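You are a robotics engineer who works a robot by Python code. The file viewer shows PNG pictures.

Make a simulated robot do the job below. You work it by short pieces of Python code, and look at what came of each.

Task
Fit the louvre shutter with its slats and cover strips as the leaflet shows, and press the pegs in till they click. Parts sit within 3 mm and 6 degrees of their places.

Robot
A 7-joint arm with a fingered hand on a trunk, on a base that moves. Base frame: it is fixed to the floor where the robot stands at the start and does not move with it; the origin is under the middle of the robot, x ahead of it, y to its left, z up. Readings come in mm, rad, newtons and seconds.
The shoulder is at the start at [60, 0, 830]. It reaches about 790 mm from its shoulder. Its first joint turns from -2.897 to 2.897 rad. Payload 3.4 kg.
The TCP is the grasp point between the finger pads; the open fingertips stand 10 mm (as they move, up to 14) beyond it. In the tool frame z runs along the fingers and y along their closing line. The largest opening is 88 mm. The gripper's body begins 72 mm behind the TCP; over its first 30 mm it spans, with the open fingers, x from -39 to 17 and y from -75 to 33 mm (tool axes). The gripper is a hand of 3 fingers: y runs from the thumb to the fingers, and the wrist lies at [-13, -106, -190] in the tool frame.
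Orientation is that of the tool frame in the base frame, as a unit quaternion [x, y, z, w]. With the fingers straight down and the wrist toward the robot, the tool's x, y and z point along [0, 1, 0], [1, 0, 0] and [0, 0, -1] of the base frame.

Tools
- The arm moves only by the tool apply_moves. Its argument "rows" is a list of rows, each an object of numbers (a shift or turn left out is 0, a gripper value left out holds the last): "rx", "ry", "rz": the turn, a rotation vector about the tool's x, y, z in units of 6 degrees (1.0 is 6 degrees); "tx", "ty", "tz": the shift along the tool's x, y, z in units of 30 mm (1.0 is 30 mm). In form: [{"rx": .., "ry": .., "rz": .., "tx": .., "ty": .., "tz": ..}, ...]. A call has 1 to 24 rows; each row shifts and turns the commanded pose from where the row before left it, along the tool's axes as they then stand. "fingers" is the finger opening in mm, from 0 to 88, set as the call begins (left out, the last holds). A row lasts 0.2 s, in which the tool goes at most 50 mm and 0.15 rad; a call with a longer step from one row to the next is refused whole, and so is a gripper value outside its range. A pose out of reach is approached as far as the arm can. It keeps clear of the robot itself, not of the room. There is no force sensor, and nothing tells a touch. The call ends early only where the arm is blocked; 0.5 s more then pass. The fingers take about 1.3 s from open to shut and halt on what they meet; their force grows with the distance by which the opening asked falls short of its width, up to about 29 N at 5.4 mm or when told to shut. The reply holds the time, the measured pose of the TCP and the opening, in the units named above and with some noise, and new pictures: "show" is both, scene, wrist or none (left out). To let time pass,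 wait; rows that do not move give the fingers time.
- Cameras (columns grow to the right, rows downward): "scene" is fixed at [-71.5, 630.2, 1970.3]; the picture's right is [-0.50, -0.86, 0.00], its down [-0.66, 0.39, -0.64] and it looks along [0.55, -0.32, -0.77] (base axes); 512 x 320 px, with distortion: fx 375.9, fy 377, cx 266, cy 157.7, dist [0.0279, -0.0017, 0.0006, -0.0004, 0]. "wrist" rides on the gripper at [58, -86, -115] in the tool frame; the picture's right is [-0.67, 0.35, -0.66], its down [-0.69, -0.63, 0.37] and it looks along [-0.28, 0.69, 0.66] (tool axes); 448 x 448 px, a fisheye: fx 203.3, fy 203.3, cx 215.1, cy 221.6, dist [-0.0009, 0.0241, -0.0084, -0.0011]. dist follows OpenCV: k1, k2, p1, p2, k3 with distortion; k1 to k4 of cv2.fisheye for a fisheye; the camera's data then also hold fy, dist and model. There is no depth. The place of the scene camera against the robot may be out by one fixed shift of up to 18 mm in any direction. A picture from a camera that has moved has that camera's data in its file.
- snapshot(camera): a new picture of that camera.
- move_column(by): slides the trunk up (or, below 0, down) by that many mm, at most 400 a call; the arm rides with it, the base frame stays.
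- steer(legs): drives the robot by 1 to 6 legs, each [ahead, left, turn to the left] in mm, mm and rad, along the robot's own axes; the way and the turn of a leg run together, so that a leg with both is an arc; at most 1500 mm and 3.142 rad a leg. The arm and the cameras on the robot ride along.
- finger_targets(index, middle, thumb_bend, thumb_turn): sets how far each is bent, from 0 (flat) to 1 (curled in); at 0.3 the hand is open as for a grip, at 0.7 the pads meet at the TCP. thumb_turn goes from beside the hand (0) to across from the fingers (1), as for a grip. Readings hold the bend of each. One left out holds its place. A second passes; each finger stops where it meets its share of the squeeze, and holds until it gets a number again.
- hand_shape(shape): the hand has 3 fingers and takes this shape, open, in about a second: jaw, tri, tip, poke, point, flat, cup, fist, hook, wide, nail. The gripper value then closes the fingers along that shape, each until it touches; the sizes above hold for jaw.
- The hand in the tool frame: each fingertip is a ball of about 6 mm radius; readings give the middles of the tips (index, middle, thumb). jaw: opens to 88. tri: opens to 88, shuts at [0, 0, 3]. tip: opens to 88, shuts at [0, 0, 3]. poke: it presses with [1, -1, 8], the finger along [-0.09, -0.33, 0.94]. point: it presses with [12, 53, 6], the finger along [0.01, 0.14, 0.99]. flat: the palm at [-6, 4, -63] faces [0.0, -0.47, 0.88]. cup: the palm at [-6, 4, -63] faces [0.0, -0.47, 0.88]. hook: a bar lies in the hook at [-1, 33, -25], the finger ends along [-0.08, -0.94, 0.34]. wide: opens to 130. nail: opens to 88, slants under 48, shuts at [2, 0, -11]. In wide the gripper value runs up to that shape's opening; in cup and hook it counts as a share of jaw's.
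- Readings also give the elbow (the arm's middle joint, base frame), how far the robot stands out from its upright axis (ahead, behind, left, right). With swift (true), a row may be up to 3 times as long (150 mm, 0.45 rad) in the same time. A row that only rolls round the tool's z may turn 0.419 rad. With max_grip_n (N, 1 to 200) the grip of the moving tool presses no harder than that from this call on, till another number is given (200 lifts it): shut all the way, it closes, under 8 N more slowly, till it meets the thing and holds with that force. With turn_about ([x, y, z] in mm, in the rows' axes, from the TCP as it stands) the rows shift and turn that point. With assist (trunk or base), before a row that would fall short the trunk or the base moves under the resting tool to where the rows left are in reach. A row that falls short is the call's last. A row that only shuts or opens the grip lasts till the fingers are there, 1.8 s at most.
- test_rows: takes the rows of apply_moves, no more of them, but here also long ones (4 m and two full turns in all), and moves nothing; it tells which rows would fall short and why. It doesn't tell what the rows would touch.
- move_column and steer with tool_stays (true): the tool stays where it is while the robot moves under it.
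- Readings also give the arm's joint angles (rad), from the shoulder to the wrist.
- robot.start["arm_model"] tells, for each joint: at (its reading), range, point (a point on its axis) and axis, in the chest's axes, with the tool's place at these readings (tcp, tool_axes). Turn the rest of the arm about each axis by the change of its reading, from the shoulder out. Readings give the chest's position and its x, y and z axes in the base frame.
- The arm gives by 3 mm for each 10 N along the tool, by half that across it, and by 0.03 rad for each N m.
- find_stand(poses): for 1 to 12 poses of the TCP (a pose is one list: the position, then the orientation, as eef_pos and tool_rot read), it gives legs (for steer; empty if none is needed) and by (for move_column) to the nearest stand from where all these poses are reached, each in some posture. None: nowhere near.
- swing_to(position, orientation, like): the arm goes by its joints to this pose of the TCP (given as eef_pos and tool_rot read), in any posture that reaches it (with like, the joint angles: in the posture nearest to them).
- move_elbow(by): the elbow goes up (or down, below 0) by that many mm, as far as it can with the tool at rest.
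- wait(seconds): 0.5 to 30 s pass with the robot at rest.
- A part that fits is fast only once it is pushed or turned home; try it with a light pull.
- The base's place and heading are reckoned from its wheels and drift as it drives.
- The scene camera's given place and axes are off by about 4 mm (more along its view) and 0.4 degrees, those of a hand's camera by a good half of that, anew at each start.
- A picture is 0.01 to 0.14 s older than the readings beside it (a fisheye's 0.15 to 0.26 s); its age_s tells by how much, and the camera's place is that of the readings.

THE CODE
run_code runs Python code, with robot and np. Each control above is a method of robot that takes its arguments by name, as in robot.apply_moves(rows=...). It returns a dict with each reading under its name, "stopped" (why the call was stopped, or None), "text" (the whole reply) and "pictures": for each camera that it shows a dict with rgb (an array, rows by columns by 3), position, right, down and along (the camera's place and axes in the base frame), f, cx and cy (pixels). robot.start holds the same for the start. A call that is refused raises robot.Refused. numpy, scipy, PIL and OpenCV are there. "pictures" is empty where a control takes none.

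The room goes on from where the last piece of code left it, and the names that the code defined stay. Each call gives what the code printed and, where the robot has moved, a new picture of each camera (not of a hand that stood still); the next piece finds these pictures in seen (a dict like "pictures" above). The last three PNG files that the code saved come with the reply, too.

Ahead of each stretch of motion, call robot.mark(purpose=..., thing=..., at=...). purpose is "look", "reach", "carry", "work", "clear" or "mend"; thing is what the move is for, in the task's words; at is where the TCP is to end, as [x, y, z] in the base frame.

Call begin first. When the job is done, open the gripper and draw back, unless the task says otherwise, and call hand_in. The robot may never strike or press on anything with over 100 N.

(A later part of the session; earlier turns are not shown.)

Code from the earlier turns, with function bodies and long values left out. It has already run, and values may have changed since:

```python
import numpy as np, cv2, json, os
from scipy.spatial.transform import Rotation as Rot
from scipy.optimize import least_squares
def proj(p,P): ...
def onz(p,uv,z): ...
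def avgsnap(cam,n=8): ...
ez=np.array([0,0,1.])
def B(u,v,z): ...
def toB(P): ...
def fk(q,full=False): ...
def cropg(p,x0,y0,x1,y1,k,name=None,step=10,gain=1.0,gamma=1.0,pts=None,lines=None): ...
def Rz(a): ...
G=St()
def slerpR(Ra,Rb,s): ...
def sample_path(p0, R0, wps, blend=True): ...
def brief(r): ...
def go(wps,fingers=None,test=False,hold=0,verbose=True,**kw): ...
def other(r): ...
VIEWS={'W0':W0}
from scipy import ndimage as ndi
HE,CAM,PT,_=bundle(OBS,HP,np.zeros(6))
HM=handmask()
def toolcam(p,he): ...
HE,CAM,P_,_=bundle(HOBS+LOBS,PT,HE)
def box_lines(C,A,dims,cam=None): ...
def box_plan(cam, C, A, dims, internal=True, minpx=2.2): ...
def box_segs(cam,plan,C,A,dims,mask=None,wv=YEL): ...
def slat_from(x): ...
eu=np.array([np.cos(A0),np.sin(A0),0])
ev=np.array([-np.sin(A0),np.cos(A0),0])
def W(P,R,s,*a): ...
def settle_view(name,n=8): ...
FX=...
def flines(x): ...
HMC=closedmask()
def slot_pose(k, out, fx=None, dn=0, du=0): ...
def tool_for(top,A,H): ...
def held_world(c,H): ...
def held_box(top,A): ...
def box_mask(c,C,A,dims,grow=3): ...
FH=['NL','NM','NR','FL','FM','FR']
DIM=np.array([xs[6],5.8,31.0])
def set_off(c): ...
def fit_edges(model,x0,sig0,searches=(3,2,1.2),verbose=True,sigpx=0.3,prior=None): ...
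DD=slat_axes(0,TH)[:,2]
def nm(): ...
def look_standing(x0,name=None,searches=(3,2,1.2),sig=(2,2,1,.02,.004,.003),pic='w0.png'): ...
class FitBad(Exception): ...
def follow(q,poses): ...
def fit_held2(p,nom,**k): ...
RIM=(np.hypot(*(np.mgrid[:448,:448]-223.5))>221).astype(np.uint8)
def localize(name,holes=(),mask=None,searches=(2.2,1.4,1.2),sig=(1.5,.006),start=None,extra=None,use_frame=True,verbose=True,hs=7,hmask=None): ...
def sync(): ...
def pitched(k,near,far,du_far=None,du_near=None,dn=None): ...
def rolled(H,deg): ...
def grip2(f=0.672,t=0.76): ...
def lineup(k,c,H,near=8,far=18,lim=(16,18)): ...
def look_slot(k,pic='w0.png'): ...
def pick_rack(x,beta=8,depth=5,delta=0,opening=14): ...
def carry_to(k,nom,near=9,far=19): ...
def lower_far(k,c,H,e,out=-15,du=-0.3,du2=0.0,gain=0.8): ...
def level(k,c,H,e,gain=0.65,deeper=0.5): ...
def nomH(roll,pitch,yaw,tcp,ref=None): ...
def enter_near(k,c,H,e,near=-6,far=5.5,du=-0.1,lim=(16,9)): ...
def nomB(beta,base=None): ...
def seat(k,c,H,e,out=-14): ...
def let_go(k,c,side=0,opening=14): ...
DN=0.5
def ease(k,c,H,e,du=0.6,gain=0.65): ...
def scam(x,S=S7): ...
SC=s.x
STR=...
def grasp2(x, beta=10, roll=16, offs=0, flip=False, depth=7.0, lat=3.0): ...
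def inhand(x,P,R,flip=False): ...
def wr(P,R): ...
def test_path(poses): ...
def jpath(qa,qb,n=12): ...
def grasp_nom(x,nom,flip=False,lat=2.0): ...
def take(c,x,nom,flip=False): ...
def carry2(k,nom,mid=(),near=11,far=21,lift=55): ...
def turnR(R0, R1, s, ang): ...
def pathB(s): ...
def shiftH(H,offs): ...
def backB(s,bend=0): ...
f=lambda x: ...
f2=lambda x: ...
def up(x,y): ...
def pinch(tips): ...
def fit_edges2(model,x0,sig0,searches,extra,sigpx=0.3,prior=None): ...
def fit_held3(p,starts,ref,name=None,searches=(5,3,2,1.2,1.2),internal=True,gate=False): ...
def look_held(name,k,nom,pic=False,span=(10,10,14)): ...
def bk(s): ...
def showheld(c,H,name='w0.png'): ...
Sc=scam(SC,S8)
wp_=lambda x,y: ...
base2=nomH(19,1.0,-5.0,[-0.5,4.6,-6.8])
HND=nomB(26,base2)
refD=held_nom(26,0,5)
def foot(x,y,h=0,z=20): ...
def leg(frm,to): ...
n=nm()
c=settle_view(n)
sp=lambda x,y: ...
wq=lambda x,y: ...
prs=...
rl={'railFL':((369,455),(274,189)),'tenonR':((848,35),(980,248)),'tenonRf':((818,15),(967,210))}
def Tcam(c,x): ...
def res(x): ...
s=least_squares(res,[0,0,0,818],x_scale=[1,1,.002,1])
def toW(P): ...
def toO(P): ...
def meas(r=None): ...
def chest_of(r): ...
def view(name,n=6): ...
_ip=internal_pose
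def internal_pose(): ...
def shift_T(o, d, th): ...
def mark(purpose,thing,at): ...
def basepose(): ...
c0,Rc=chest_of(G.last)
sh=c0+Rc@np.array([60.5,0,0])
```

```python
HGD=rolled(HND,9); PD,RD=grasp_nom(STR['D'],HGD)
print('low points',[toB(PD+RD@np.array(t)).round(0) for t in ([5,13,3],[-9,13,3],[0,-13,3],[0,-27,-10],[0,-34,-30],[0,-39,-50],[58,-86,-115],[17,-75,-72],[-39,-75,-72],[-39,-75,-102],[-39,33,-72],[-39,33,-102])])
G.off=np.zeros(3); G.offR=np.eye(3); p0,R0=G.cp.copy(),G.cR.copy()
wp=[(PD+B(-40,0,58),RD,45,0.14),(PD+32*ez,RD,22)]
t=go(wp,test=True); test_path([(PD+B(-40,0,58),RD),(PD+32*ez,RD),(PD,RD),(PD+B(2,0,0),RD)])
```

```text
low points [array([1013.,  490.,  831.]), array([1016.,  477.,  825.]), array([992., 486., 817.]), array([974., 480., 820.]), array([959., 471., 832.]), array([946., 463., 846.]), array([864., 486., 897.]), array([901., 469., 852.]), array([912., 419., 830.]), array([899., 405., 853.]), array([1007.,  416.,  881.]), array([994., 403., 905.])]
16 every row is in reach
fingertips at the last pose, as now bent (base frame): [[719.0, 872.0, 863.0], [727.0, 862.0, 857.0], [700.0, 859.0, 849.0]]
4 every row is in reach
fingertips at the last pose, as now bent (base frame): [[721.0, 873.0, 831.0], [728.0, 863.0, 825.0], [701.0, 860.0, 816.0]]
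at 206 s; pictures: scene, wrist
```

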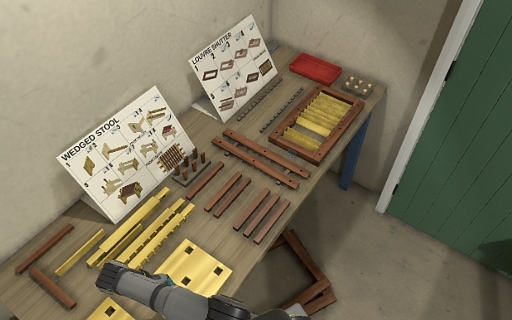

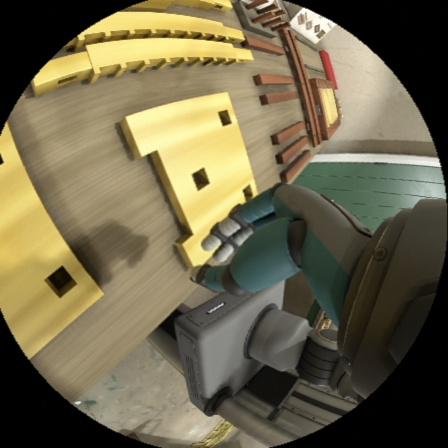

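```python
p_,R_,pts,axs=fk(np.array(G.last['joint angles']),True)
for i in (4,5,6): print(i+1,(R_.T@(pts[i]-p_)).round(1),(R_.T@axs[i]).round(3))
a7=R_.T@axs[6]; p7=R_.T@(pts[6]-p_)
ct=toolcam(VIEWS['W90'],HE)
e1=np.array([1.,0,0]); e1-=a7*(e1@a7); e1/=np.linalg.norm(e1); e2=np.cross(a7,e1); th=np.linspace(0,2*np.pi,25)
def ring(s,r): return p7+s*a7+r*(np.cos(th)[:,None]*e1+np.sin(th)[:,None]*e2)
cropg(ct,200,130,448,448,4,'w1.png',gamma=0.7,lines=[(ring(0,35),(255,0,0)),(ring(20,35),(0,255,0)),(ring(40,30),(0,0,255))])
S9=avgsnap('scene',8); Sd=scam(SC,S9); P_,Rt=meas()
cropg(Sd,80,240,240,320,7.5,'s0.png',gamma=0.7,lines=[(P_+ring(0,35)@Rt.T,(255,0,0)),(P_+ring(20,35)@Rt.T,(0,255,0))]);
```

```text
5 [-223.3 -122.  -187.9] [ 0.997  0.077 -0.009]
6 [ -12.7 -105.8 -189.8] [ 0.067 -0.797  0.6  ]
7 [ -12.7  -63.7 -133.9] [0.    0.602 0.799]
at 206 s; pictures: w1.png, s0.png
```

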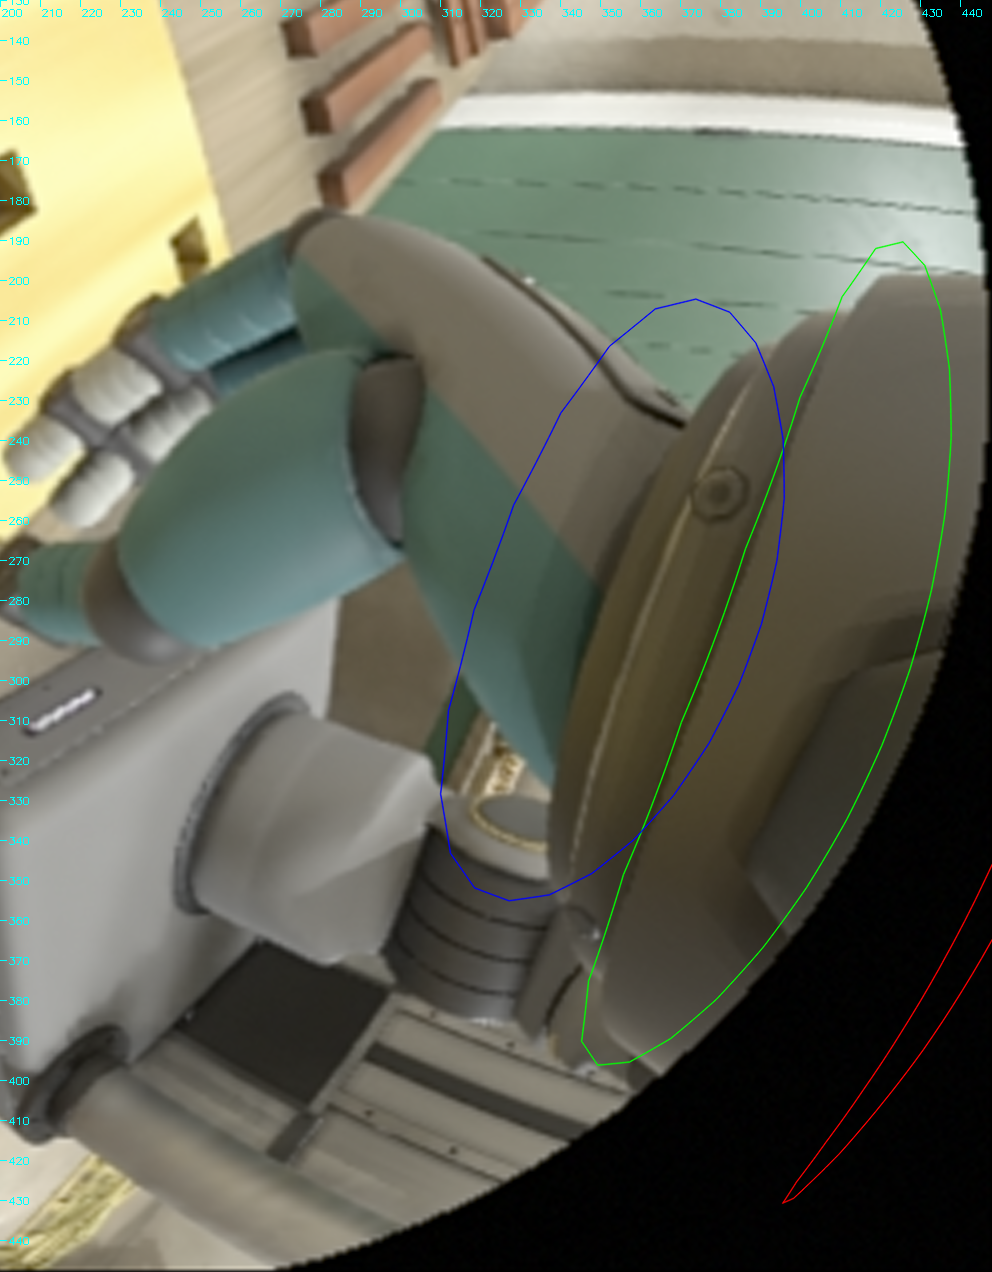

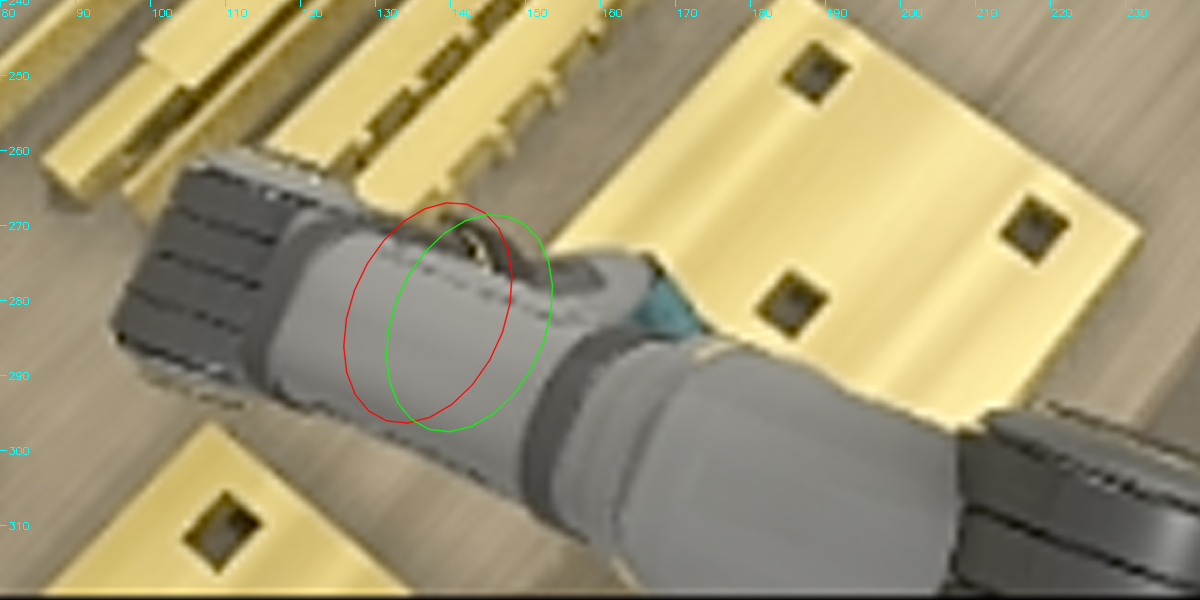

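```python
BODY=np.vstack([ring(28,31),ring(12,36),ring(-20,40),ring(-70,50),[[78,-86,-115],[58,-106,-115],[58,-86,-95],[58,-100,-100],[70,-96,-103]]])
Q=toB(PD+BODY@RD.T); i=Q[:,2].argmin(); print('lowest body point',Q[i].round(0)); assert Q[i,2]>845
mark('reach','slat',PD)
r=go(wp,hold=3); assert not G.bad
c,x=look_standing(STR['D'],searches=(6,4,2,1.2),sig=(5,5,1.5,.02,.004,.003),pic=None)
def refit_standing(c,x,pic='w0.png'):
    f=lambda x:slat_from(np.r_[x,DIM]); pl=box_plan(c,*f(x),internal=True); best=None
    for d in ((0,0),(2,0),(-2,0),(0,2.5),(0,-2.5)):
        x2,sd=fit_edges(lambda x:box_segs(c,pl,*f(x),wv=None),np.r_[x[0]+d[0],x[1]+d[1],x[2:4],0,0],(4,4,1.5,.03,.004,.003),searches=(3,2,1.2,1.2),verbose=False); sc=(abs(G.r)<0.35).sum()
        if best is None or sc>best[0]: best=(sc,x2,len(G.r),sd)
    print('good',best[0],'of',best[2],best[1].round(3),best[3].round(3))
    if pic: cropg(c,60,130,340,380,4.4,pic,lines=box_lines(*f(best[1]),c))
    return best[1]
x=refit_standing(c,x)
```

```text
lowest body point [906. 418. 855.]
t=211.1 pos=[711.  853.9 857. ] B=[999.8 484.9 857. ] w=12.9 q=[-0.162, 1.428, 1.035, 0.696, -0.805, 0.124, 0.18] elbow=[345.4, 512.3, 999.3] stop=None err [-1.8  0.6 -0.3] [ 0.001 -0.004  0.004]
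n 110 med|r| 0.10 x [998.607 481.94  833.239   1.574   0.001  -0.001] sd [0.139 0.229 0.102 0.003 0.003 0.002]
shift [-4.997 -3.187  0.73   0.002  0.001 -0.001]
good 137 of 158 [998.42  481.921 833.097   1.574  -0.009  -0.001] [0.135 0.23  0.102 0.003 0.003 0.002]
at 211 s; pictures: scene, wrist, w0.png
```

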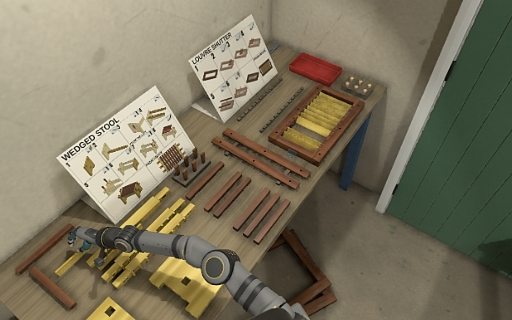

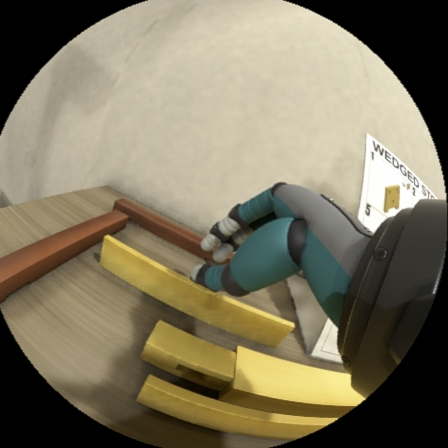

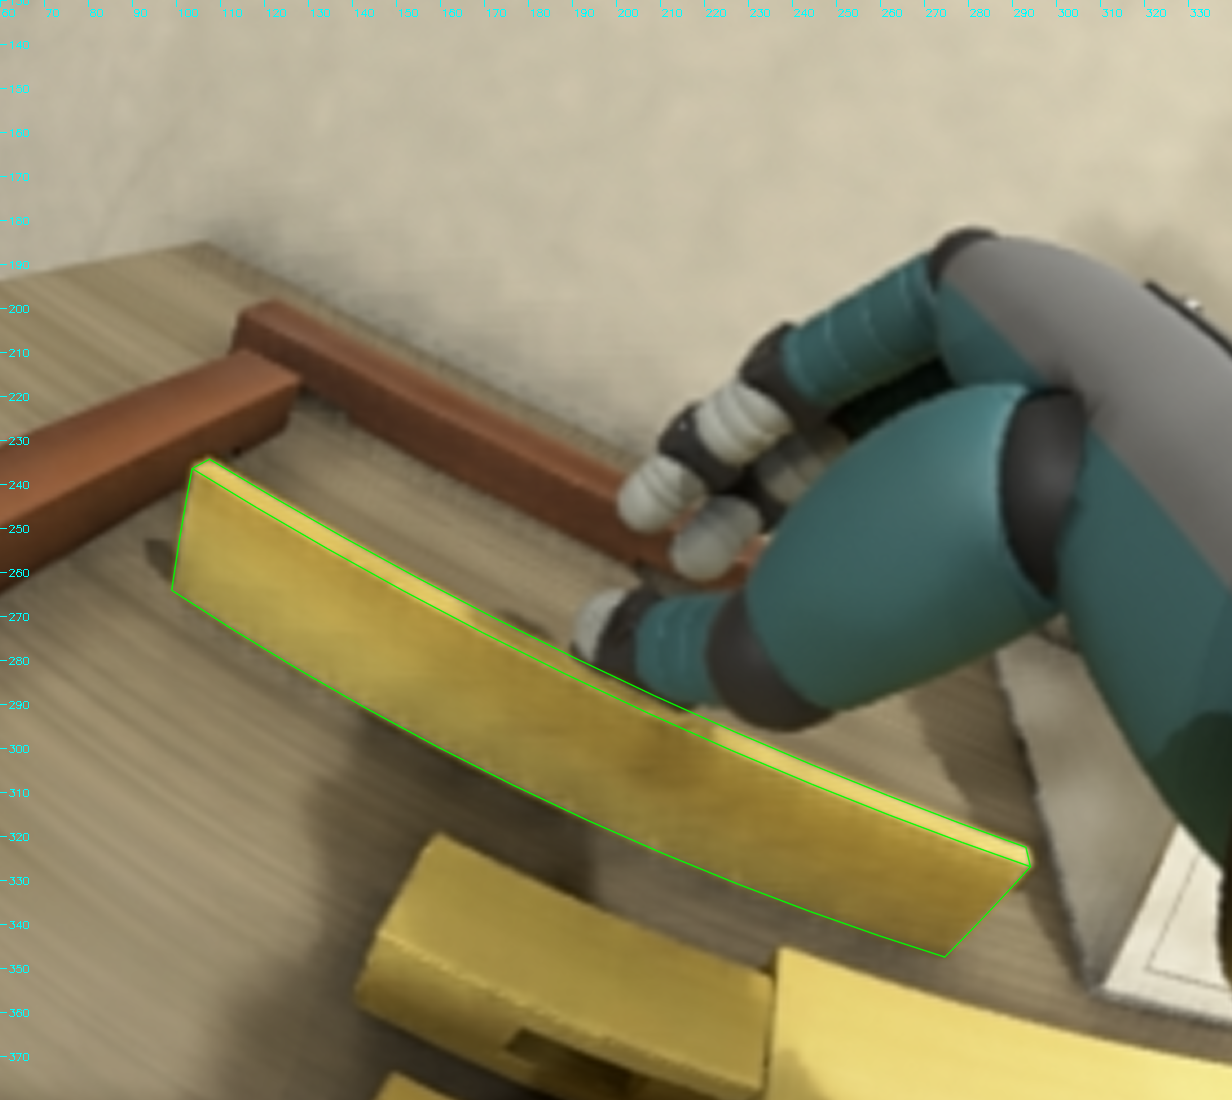

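```python
xD=x[:4].copy(); cD=c
fC=lambda x:slat_from(np.r_[x,0,0,DIM]); xC0=STR['C']+np.r_[xD[:3]-STR['D'][:3],0]
L=box_lines(*fC(xC0),c)+[([B(u,200,823.5),B(u,441,823.5)],(255,0,0)) for u in (927,962)]
cropg(c,110,300,380,448,4.6,'w1.png',lines=L)
def take(c,x,nom,flip=False,lat=2.0,tt=0.75):
    sync(); set_off(c); P,R=grasp_nom(x,nom,flip,lat); mark('reach','slat',P)
    a=np.degrees(np.linalg.norm(Rot.from_matrix(R@c['tR2'].T).as_rotvec())); print('move',toB(P-c['tp2']).round(1),round(a,1)); assert a<8 and np.linalg.norm(P-c['tp2'])<45
    go([W(P+19*ez,R,9,0.06),W(P,R,9)],hold=1,max_grip_n=10); assert not G.bad
    r=grip2(0.675,tt); t=np.array(r['fingertips']); assert 10<0.5*(t[0,1]+t[1,1])-t[2,1]<17
G.ref=refD
take(c,xD,HGD)
```

```text
move [ -4.2  -3.7 -32. ] 0.2
t=212.3 pos=[708.6 848.8 824.5] B=[995.5 481.2 824.5] w=12.9 q=[-0.14, 1.478, 1.031, 0.733, -0.815, 0.063, 0.159] elbow=[350.5, 505.3, 987.5] stop=None err [-1.9  0.6 -0.7] [ 0.002 -0.007  0.004]
grip 213.5 [0.62, 0.66, 0.73, 1.0] [[6.1, 13.1, 4.2], [-10.3, 11.0, 3.1], [1.1, -1.7, 0.6]]
at 214 s; pictures: scene, wrist, w1.png
```

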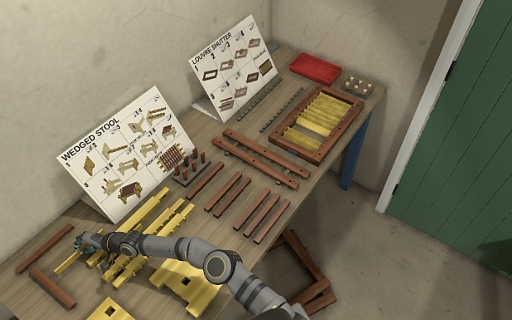

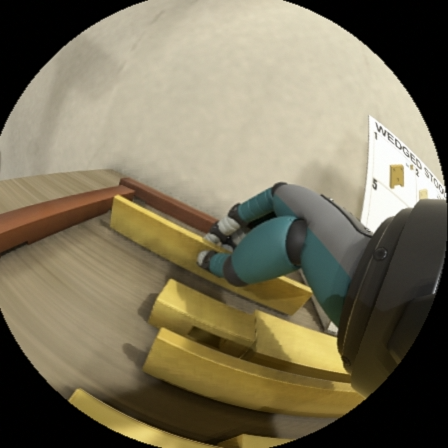

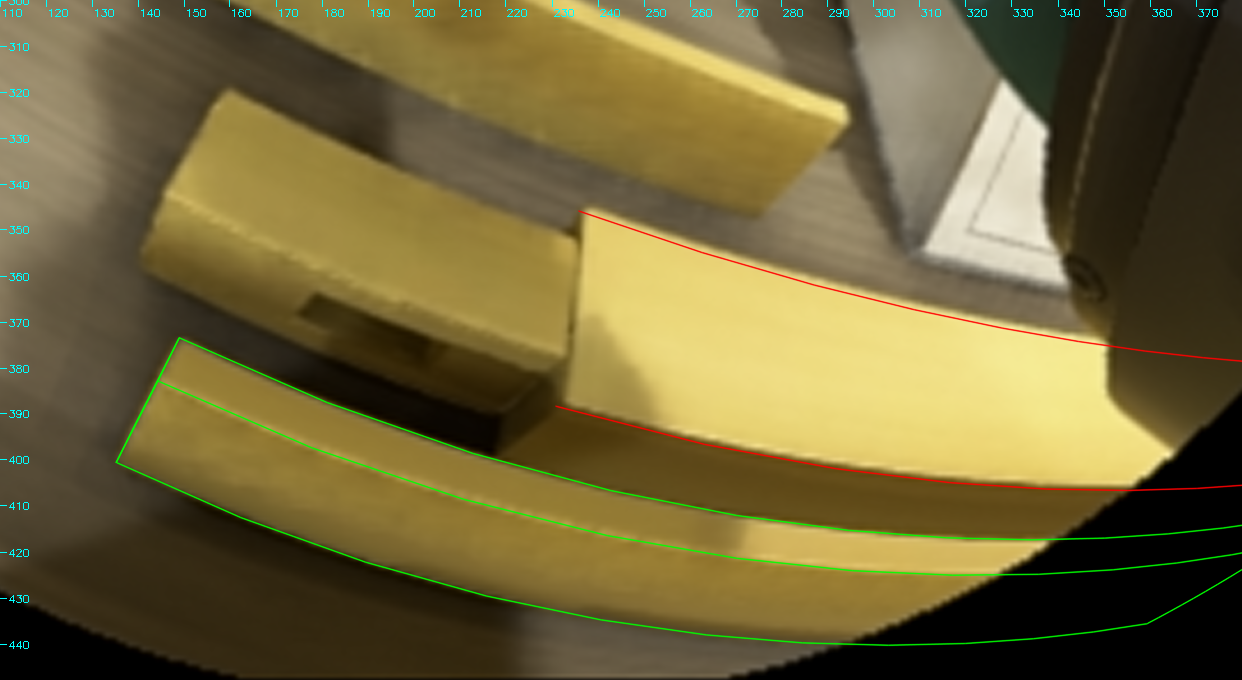

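```python
n=nm(); cc=settle_view(n); Hh=fit_held3(VIEWS[n],[HND,HGD,rolled(HND,-4)],refD,'w1.png'); print(Hh[1][:,1])
Ph,Rh=tool_for(*pitched(10,12,22,du_near=2.5),Hh); P2,R2=tool_for(*slot_pose(10,-14),Hh); print(wr(Ph,Rh),wr(P2,R2))
for x_,y_ in ((50,-60),(55,-60),(100,-305),(130,-305)): print(x_,y_,[round(np.linalg.norm(w-[x_+60.5,y_,979.5])) for w in (wr(Ph+40*ez,Rh),wr(Ph,Rh),wr(P2,R2))])
```

```text
held n 159 good 122 med 0.16 p90 0.40 [-2.08  4.88 -9.71] [18.66  1.98 -0.34] pinch -0.10 sd [0.16 0.24 0.17]
  held n 108 good 74 med 0.19 p90 0.68 [-9.98  4.59 -9.01] [32.3   6.78 -7.05] pinch -0.20 sd [0.3  0.24 0.22]
  held n 159 good 129 med 0.12 p90 0.40 [-2.11  4.86 -9.72] [18.62  2.   -0.36] pinch -0.12 sd [0.16 0.23 0.17]
[ 0.15046134 -0.94763433 -0.28169231]
[ 655.08595587  -91.44945702 1049.74516564] [ 654.0704545   -76.53219065 1028.87077487]
50 -60 [557, 550, 546]
55 -60 [552, 545, 541]
100 -305 [550, 543, 546]
130 -305 [523, 516, 519]
at 214 s; pictures: w1.png
```

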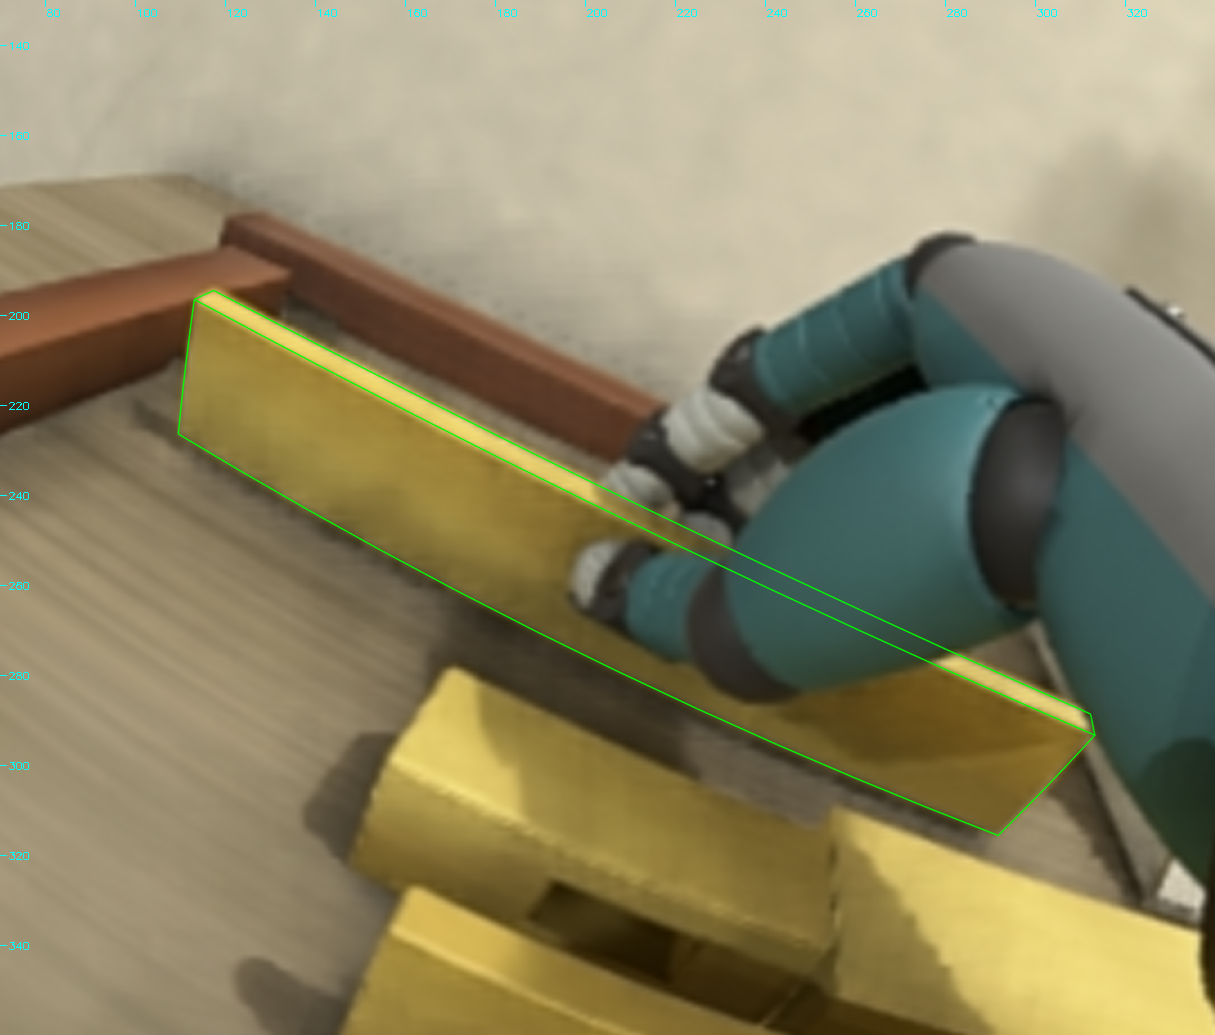

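```python
bp=basepose(); tgt=np.array([49.,-60.]); dlt=np.r_[tgt-bp[:2],0]; print(bp,dlt)
mark('carry','slat',P2)
sync(); p0,R0=G.cp.copy(),G.cR.copy(); G.off=np.zeros(3); G.offR=np.eye(3)
Pt=Ph+B(-40,0,52)-dlt; print(toB(Pt))
pm=B(925,415,905)
wp=[(p0+10*ez,R0,10),(p0+B(-4,0,50),R0,22),(pm,slerpR(R0,Rh,0.18),42),(Pt,Rh,45,0.14)]
ps=sample_path(p0,R0,wp)
for (P,R),(q_,e_) in zip(ps,follow(np.array(G.last['joint angles']),ps)): print([toB(P+R@(Hh[0]+Hh[1]@np.array([a*90.7,0,-31]))).round(0).tolist() for a in(-1,1)],q_.round(2))
t=go(wp,test=True)
```

```text
[ 41.68266442 430.47428922   0.0067905 ] [   7.31733558 -490.47428922    0.        ]
[821.56286705  37.24308404 921.56074401]
[[1003.0, 392.0, 815.0], [1009.0, 573.0, 814.0]] [-0.14  1.44  1.01  0.74 -0.8   0.08  0.19]
[[1001.0, 392.0, 836.0], [1007.0, 573.0, 834.0]] [-0.14  1.37  0.96  0.79 -0.78  0.08  0.24]
[[998.0, 391.0, 856.0], [1004.0, 572.0, 855.0]] [-0.13  1.3   0.92  0.83 -0.76  0.08  0.29]
[[961.0, 366.0, 864.0], [986.0, 545.0, 870.0]] [-0.17  0.99  0.5   1.15 -0.63 -0.1   0.66]
[[923.0, 342.0, 872.0], [967.0, 517.0, 886.0]] [-0.23  0.8   0.31  1.38 -0.44 -0.18  0.73]
[[894.0, 314.0, 875.0], [958.0, 483.0, 895.0]] [-0.25  0.69  0.21  1.5  -0.31 -0.18  0.76]
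[[874.0, 283.0, 874.0], [958.0, 442.0, 899.0]] [-0.25  0.64  0.15  1.55 -0.22 -0.15  0.8 ]
[[854.0, 254.0, 873.0], [957.0, 401.0, 903.0]] [-0.25  0.6   0.08  1.59 -0.15 -0.1   0.83]
[[835.0, 226.0, 873.0], [955.0, 358.0, 906.0]] [-0.25  0.57  0.02  1.6  -0.08 -0.04  0.87]
[[817.0, 199.0, 875.0], [953.0, 315.0, 908.0]] [-0.26  0.55 -0.05  1.59 -0.03  0.03  0.92]
[[800.0, 172.0, 876.0], [949.0, 270.0, 909.0]] [-0.26  0.55 -0.12  1.57  0.02  0.12  0.97]
[[784.0, 147.0, 879.0], [945.0, 225.0, 910.0]] [-0.25  0.56 -0.19  1.52  0.05  0.22  1.03]
[[770.0, 122.0, 883.0], [939.0, 180.0, 910.0]] [-0.23  0.58 -0.24  1.46  0.07  0.33  1.08]
[[756.0, 97.0, 887.0], [933.0, 134.0, 909.0]] [-0.2   0.63 -0.28  1.36  0.09  0.45  1.14]
[[745.0, 73.0, 892.0], [925.0, 88.0, 907.0]] [-0.15  0.69 -0.32  1.24  0.12  0.59  1.2 ]
[[734.0, 48.0, 897.0], [915.0, 43.0, 906.0]] [-0.1   0.77 -0.35  1.08  0.14  0.74  1.26]
16 every row is in reach
fingertips at the last pose, as now bent (base frame): [[740.0, 372.0, 918.0], [726.0, 370.0, 911.0], [730.0, 383.0, 922.0]]
at 214 s; pictures: scene, wrist
```

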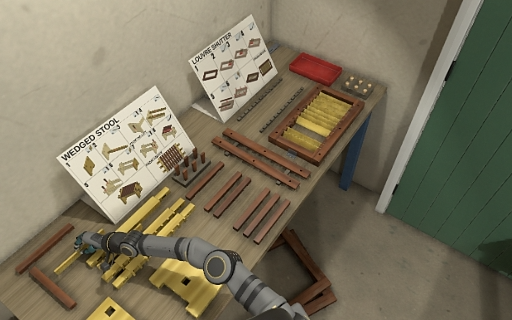

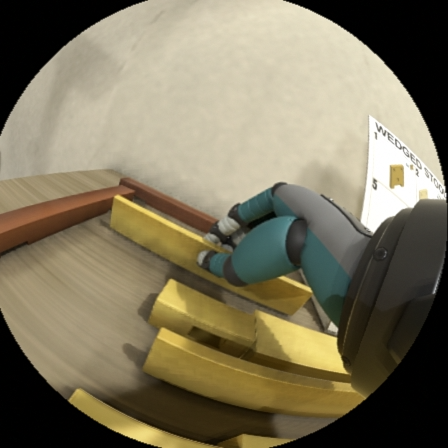

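```python
r=go(wp); assert not G.bad
bp=basepose(); l=leg(bp,tgt); print(bp,l)
r=other(robot.steer(legs=[l])); G.cp,G.cR=internal_pose(); print(basepose(),toB(G.cp))
```

```text
t=217.3 pos=[733.3 371.2 923.5] B=[821.1  35.9 923.5] w=0.5 q=[-0.119, 0.78, -0.396, 1.07, 0.183, 0.75, 1.234] elbow=[301.9, 450.2, 1142.4] stop=None err [-0.5 -1.4  1.9] [-0.005  0.002 -0.001]
[ 41.48421063 429.9736735    0.0067905 ] [4.1884731889739575, -490.01341258157777, 0.0]
t: 220.3
eef_pos: [735.2, -108.5, 923.1]
tool_rot: [0.942, 0.161, 0.228, -0.187]
width: 0.5
shape: fingers
bend: [0.62, 0.66, 0.73, 1.0]
fingertips: [[6.1, 13.1, 4.2], [-10.3, 9.7, 3.3], [1.1, -1.7, 0.6]]
joint angles: [-0.119, 0.782, -0.396, 1.068, 0.183, 0.75, 1.234]
elbow: [309.5, -37.8, 1141.3]
trunk travel left (down, up): [-453.0, 137.0]
robot x, y, heading: [44.2, -57.6, 0.013]
stands out: [712.0, 253.0, 267.0, 265.0]
chest position: [42.3, -56.2, 979.1]
chest axes: [[0.9999, 0.0146, -0.0001], [-0.0146, 0.9999, -0.0008], [0.0001, 0.0008, 1.0]]
[ 47.61646676 -65.80974235   0.01769094] [ 627.52986347 -412.04667292  922.7957936 ]
at 220 s; pictures: scene, wrist
```

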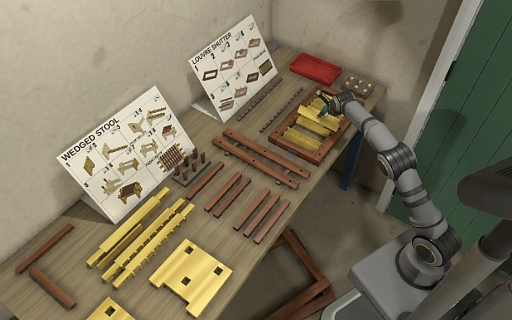

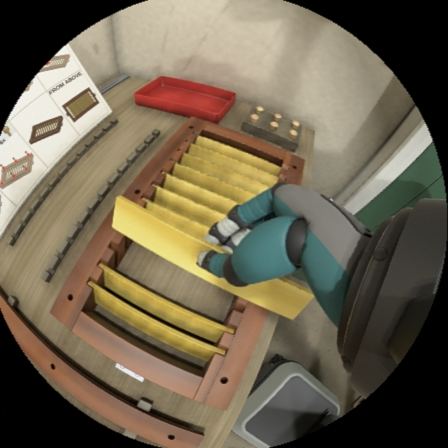

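```python
def relocalize(H=None,hs=15):
    n=nm(); c=settle_view(n); p=VIEWS[n]
    if H is not None:
        try: H=fit_held3(p,[H],G.ref,searches=(3,2,1.5,1.2,1.2),gate=True)
        except FitBad:
            H0=fit_held2(p,H,span=(10,10,14),ref=G.ref,gate=False); H=fit_held3(p,[H0,rolled(H,5),rolled(H,-5)],G.ref,gate=True)
        p['mask']=HMC|box_mask(toolcam(p,HE),*held_box(*H))
    mask=p.get('mask',HM); hm=cv2.erode(mask,np.ones((5,5),np.uint8))|RIM
    # coarse: planar shift that puts dark spots under the holes
    keys=FH+list(G.extra_holes); Pk=np.array([PT[k] for k in keys]); best=(-1e9,); g=ndi.gaussian_filter(p['rgb'].sum(2),0.8); t=np.linspace(0,2*np.pi,8,endpoint=False); D=7.5*(np.cos(t)[:,None]*eu+np.sin(t)[:,None]*ev)
    for th in np.arange(-0.024,0.0241,0.008):
        for du in np.arange(-hs,hs+.1,1.5):
            for dv in np.arange(-hs,hs+.1,1.5):
                q=Tcam(c,(du,dv,th)); uv=proj(q,np.vstack([Pk,(Pk[:,None]+D).reshape(-1,3)])); ui=np.clip(np.round(uv).astype(int),0,447)
                I=ndi.map_coordinates(g,[uv[:,1],uv[:,0]],order=1,mode='nearest'); ok=hm[ui[:len(Pk),1],ui[:len(Pk),0]]==0
                rg=np.sort(I[len(Pk):].reshape(-1,8),1)[:,1]; sc=(np.clip(1-I[:len(Pk)]/np.maximum(rg,1),0,1)*ok).sum()
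                if sc>best[0]: best=(sc,du,dv,th)
    print('coarse',np.round(best,3))
    st=(p['tp']+B(best[1],best[2],0),Rz(best[3])@p['tR'])
    c=localize(n,FH,start=st,sig=(2.5,.01),hs=3.5)
    d=c['tp2']-p['tp']; d[2]=0; th=Rot.from_matrix(c['tR2']@p['tR'].T).as_rotvec()[2]; print('drift',toB(d).round(1),round(th,4))
    cropg(c,20,90,340,420,3.7,'w0.png',lines=flines(FX)+([(l,(0,0,255)) for l in box_lines(*held_box(*held_world(c,H)),c)] if H is not None else []))
    return c,H,d,th
G.extra_holes=['s1n','s1m','s1f','s2n','s2m','s2f']
c,H,d,th=relocalize(Hh)
```

```text
held n 159 good 132 med 0.10 p90 0.30 [-2.04  4.77 -9.73] [22.79  2.9  -2.65] pinch 0.10 sd [0.17 0.22 0.16]
coarse [ 3.872  6.     6.    -0.008]
loc W93 n 178 med 0.15 ['NL', 'FL', 'FM', 'FR'] [-0.07 -0.26 -0.23  0.12 -0.1   0.19  0.12 -0.01] d [5.72 5.08 0.04] [ 2.8  1.4 -2.7] sd [0.22 0.13 0.17]
drift [5.7 5.1 0. ] -0.0027
at 220 s; pictures: w0.png
```

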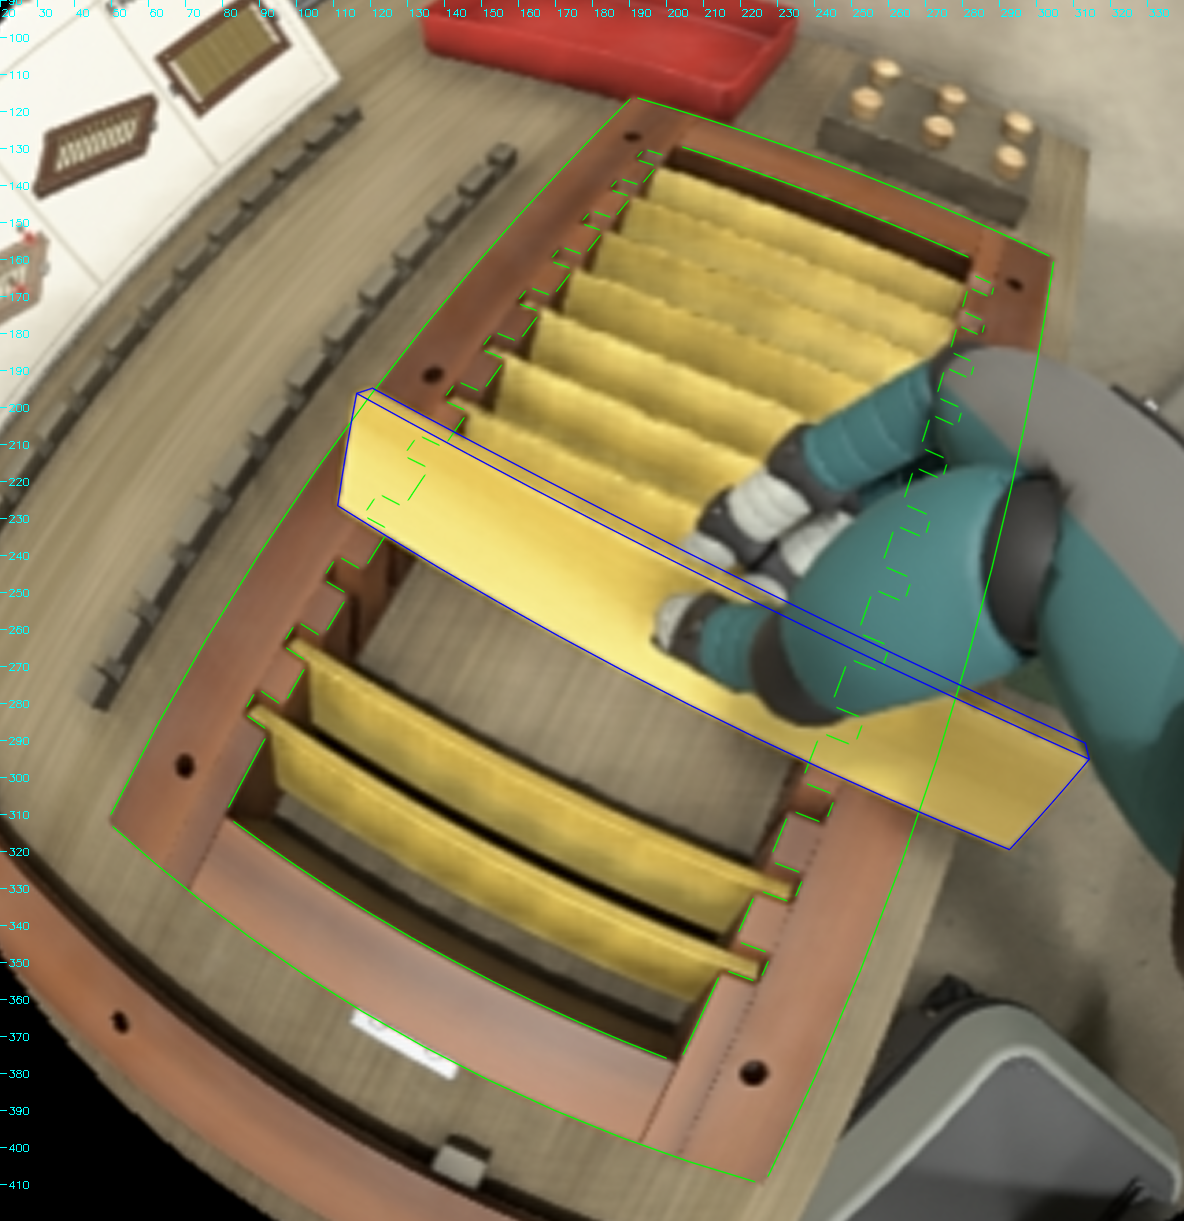

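```python
shift_T(c['tp'],d,th); print(basepose())
c0,Rc=chest_of(G.last); sh=c0+Rc@np.array([60.5,0,0])
Ph,Rh=tool_for(*pitched(10,8,19,du_near=2.5),H); P2,R2=tool_for(*slot_pose(10,-14),H); print([round(np.linalg.norm(w-sh)) for w in (wr(Ph,Rh),wr(P2,R2))])
set_off(c); print(toB(G.off))
wp=[W(Ph+12*DD+6*ez,Rh,25),W(Ph,Rh,9)]
t=go(wp+[W(P2,R2,20)],test=True); assert 'every row' in t['text']
mark('carry','slat',P2); r=go(wp,hold=3); assert not G.bad
c,H,e=look_held(nm(),10,H); showheld(c,H)
```

```text
[ 50.87620159 -56.92313945   0.01494646]
[536, 534]
[-0.01093614  0.59766268  0.37290813]
6 every row is in reach
fingertips at the last pose, as now bent (base frame): [[772.0, -94.0, 840.0], [757.0, -97.0, 834.0], [761.0, -84.0, 844.0]]
t=222.0 pos=[776.8 -97.9 866.6] B=[ 667.3 -409.4  866.6] w=0.5 q=[-0.148, 0.953, -0.417, 1.0, 0.168, 0.59, 1.3] elbow=[335.8, -33.9, 1104.7] stop=None err [1.4 1.8 0.3] [-0.001 -0.002 -0.001]
  held n 163 good 148 med 0.10 p90 0.30 [-2.14  4.77 -9.75] [22.99  2.97 -2.82] pinch 0.09 sd [0.17 0.22 0.15]
loc W94 n 214 med 0.14 ['NL', 'NR', 'FL', 'FM'] [-0.07 -0.36  0.16  0.03 -0.24  0.11 -0.13  0.14] d [-0.1   2.29  0.41] [ 0.   0.5 -0.8] sd [0.09 0.07 0.07]
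lower edge (du,dn,out): near [4.13 2.94 6.9 ] far [ 3.76  2.43 18.37] roll,pitch,yaw [-0.03 -3.63 -0.16]
tips [[6.1, 13.1, 4.2], [-10.3, 9.7, 3.3], [1.1, -1.7, 0.6]]
at 222 s; pictures: scene, wrist, w0.png
```

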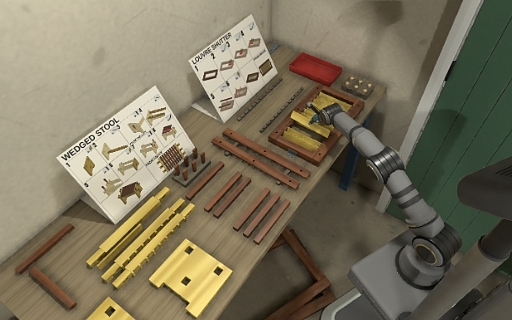

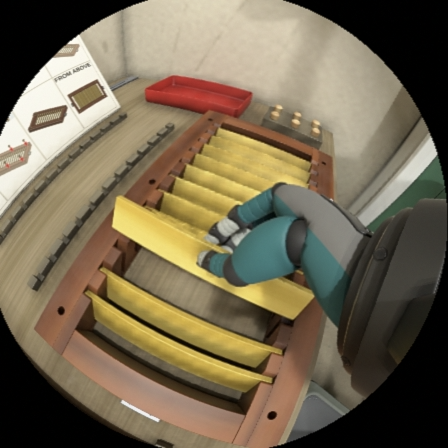

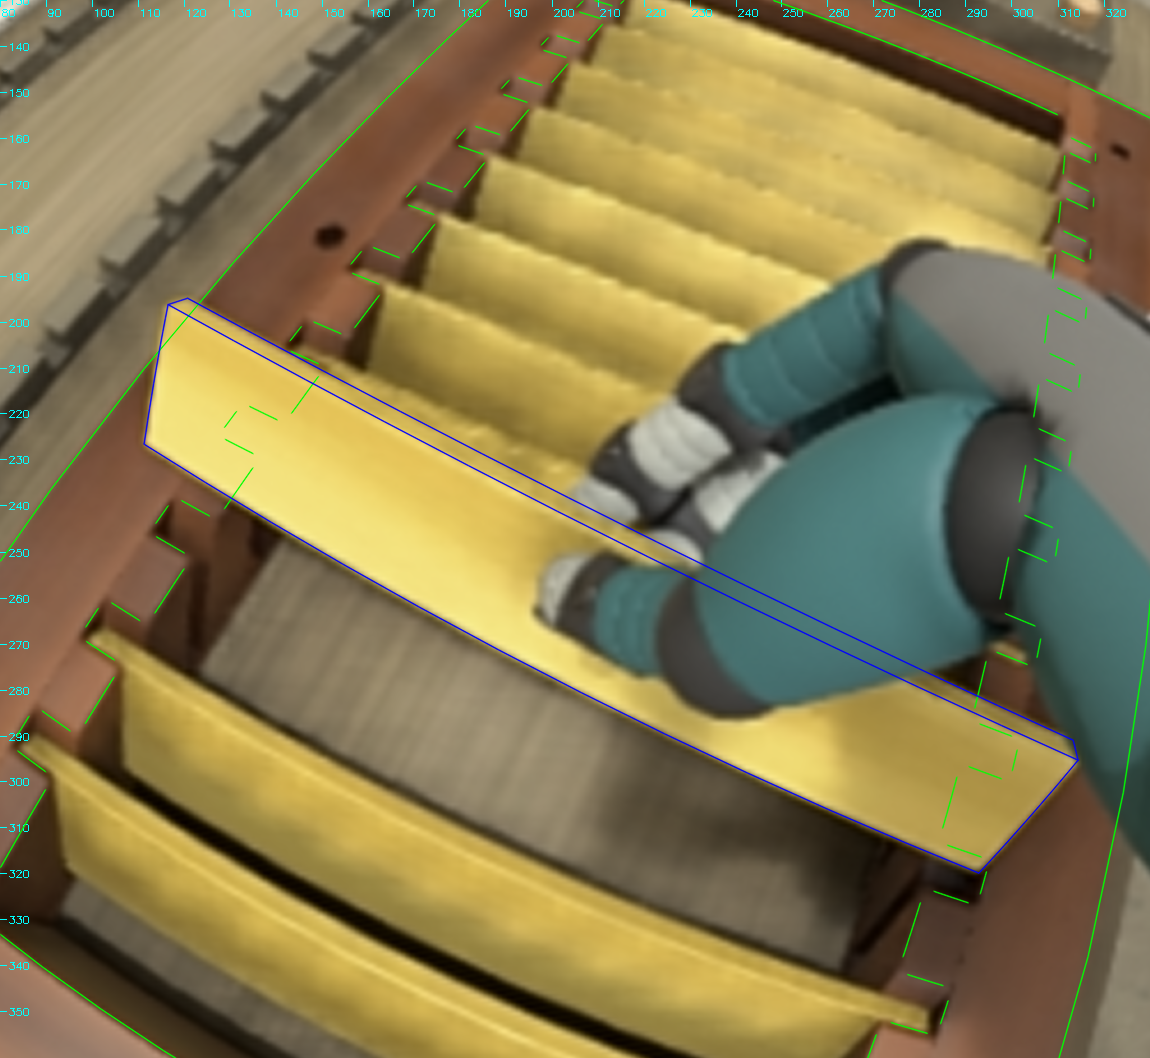

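```python
shift_T(c['tp'],B(0,1.5,0),0)
sync(); set_off(c); P,R=tool_for(*pitched(10,4.2,15.5,du_near=2.5),H); P=c['tp2']+0.85*(P-c['tp2'])
go([W(P,R,2.5,0.03)],hold=3,verbose=False)
c,H,e=look_held(nm(),10,H)
if abs(e[0]['near'][1]-DN)<1.3:
    c,H,e=enter_near(10,c,H,e,du=0.2); showheld(c,H,'w2.png'); print(brief(G.last))
```

```text
held n 162 good 149 med 0.10 p90 0.30 [-2.06  4.75 -9.76] [22.96  2.94 -2.8 ] pinch 0.08 sd [0.17 0.22 0.15]
loc W95 n 219 med 0.11 ['NL', 'NR', 'FL', 'FM', 'FR'] [-0.02 -0.55  0.21  0.14 -0.18  0.02 -0.13  0.22 -0.03  0.03] d [-0.22  1.09  0.6 ] [ 0.3  1.2 -1. ] sd [0.08 0.07 0.06]
lower edge (du,dn,out): near [2.45 0.78 4.73] far [ 2.08  0.22 16.26] roll,pitch,yaw [-0.01 -3.64 -0.18]
tips [[6.1, 13.1, 4.2], [-10.3, 9.7, 3.3], [1.1, -1.7, 0.6]]
  held n 164 good 146 med 0.10 p90 0.30 [-1.85  4.83 -9.73] [23.    2.8  -2.85] pinch 0.15 sd [0.17 0.22 0.16]
loc W96 n 228 med 0.15 ['NL', 'NR', 'FL', 'FM', 'FR'] [-0.01 -0.6   0.26  0.17 -0.2   0.05 -0.1   0.19 -0.07  0.02] d [0.41 1.65 0.52] [ 0.8 -0.7 -0.4] sd [0.08 0.06 0.06]
lower edge (du,dn,out): near [-0.86  0.77 -6.05] far [-1.2  1.4  5. ] roll,pitch,yaw [ 0.01 -3.49  0.2 ]
tips [[6.1, 13.1, 4.2], [-10.3, 9.7, 3.3], [1.1, -1.7, 0.6]]
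t=225.3 pos=[769.8 -95.2 855.7] B=[ 662.  -404.1  855.7] w=0.6 q=[-0.161, 0.937, -0.412, 1.066, 0.168, 0.539, 1.292] elbow=[328.0, -28.3, 1109.0] stop=None
at 225 s; pictures: scene, wrist, w2.png
```

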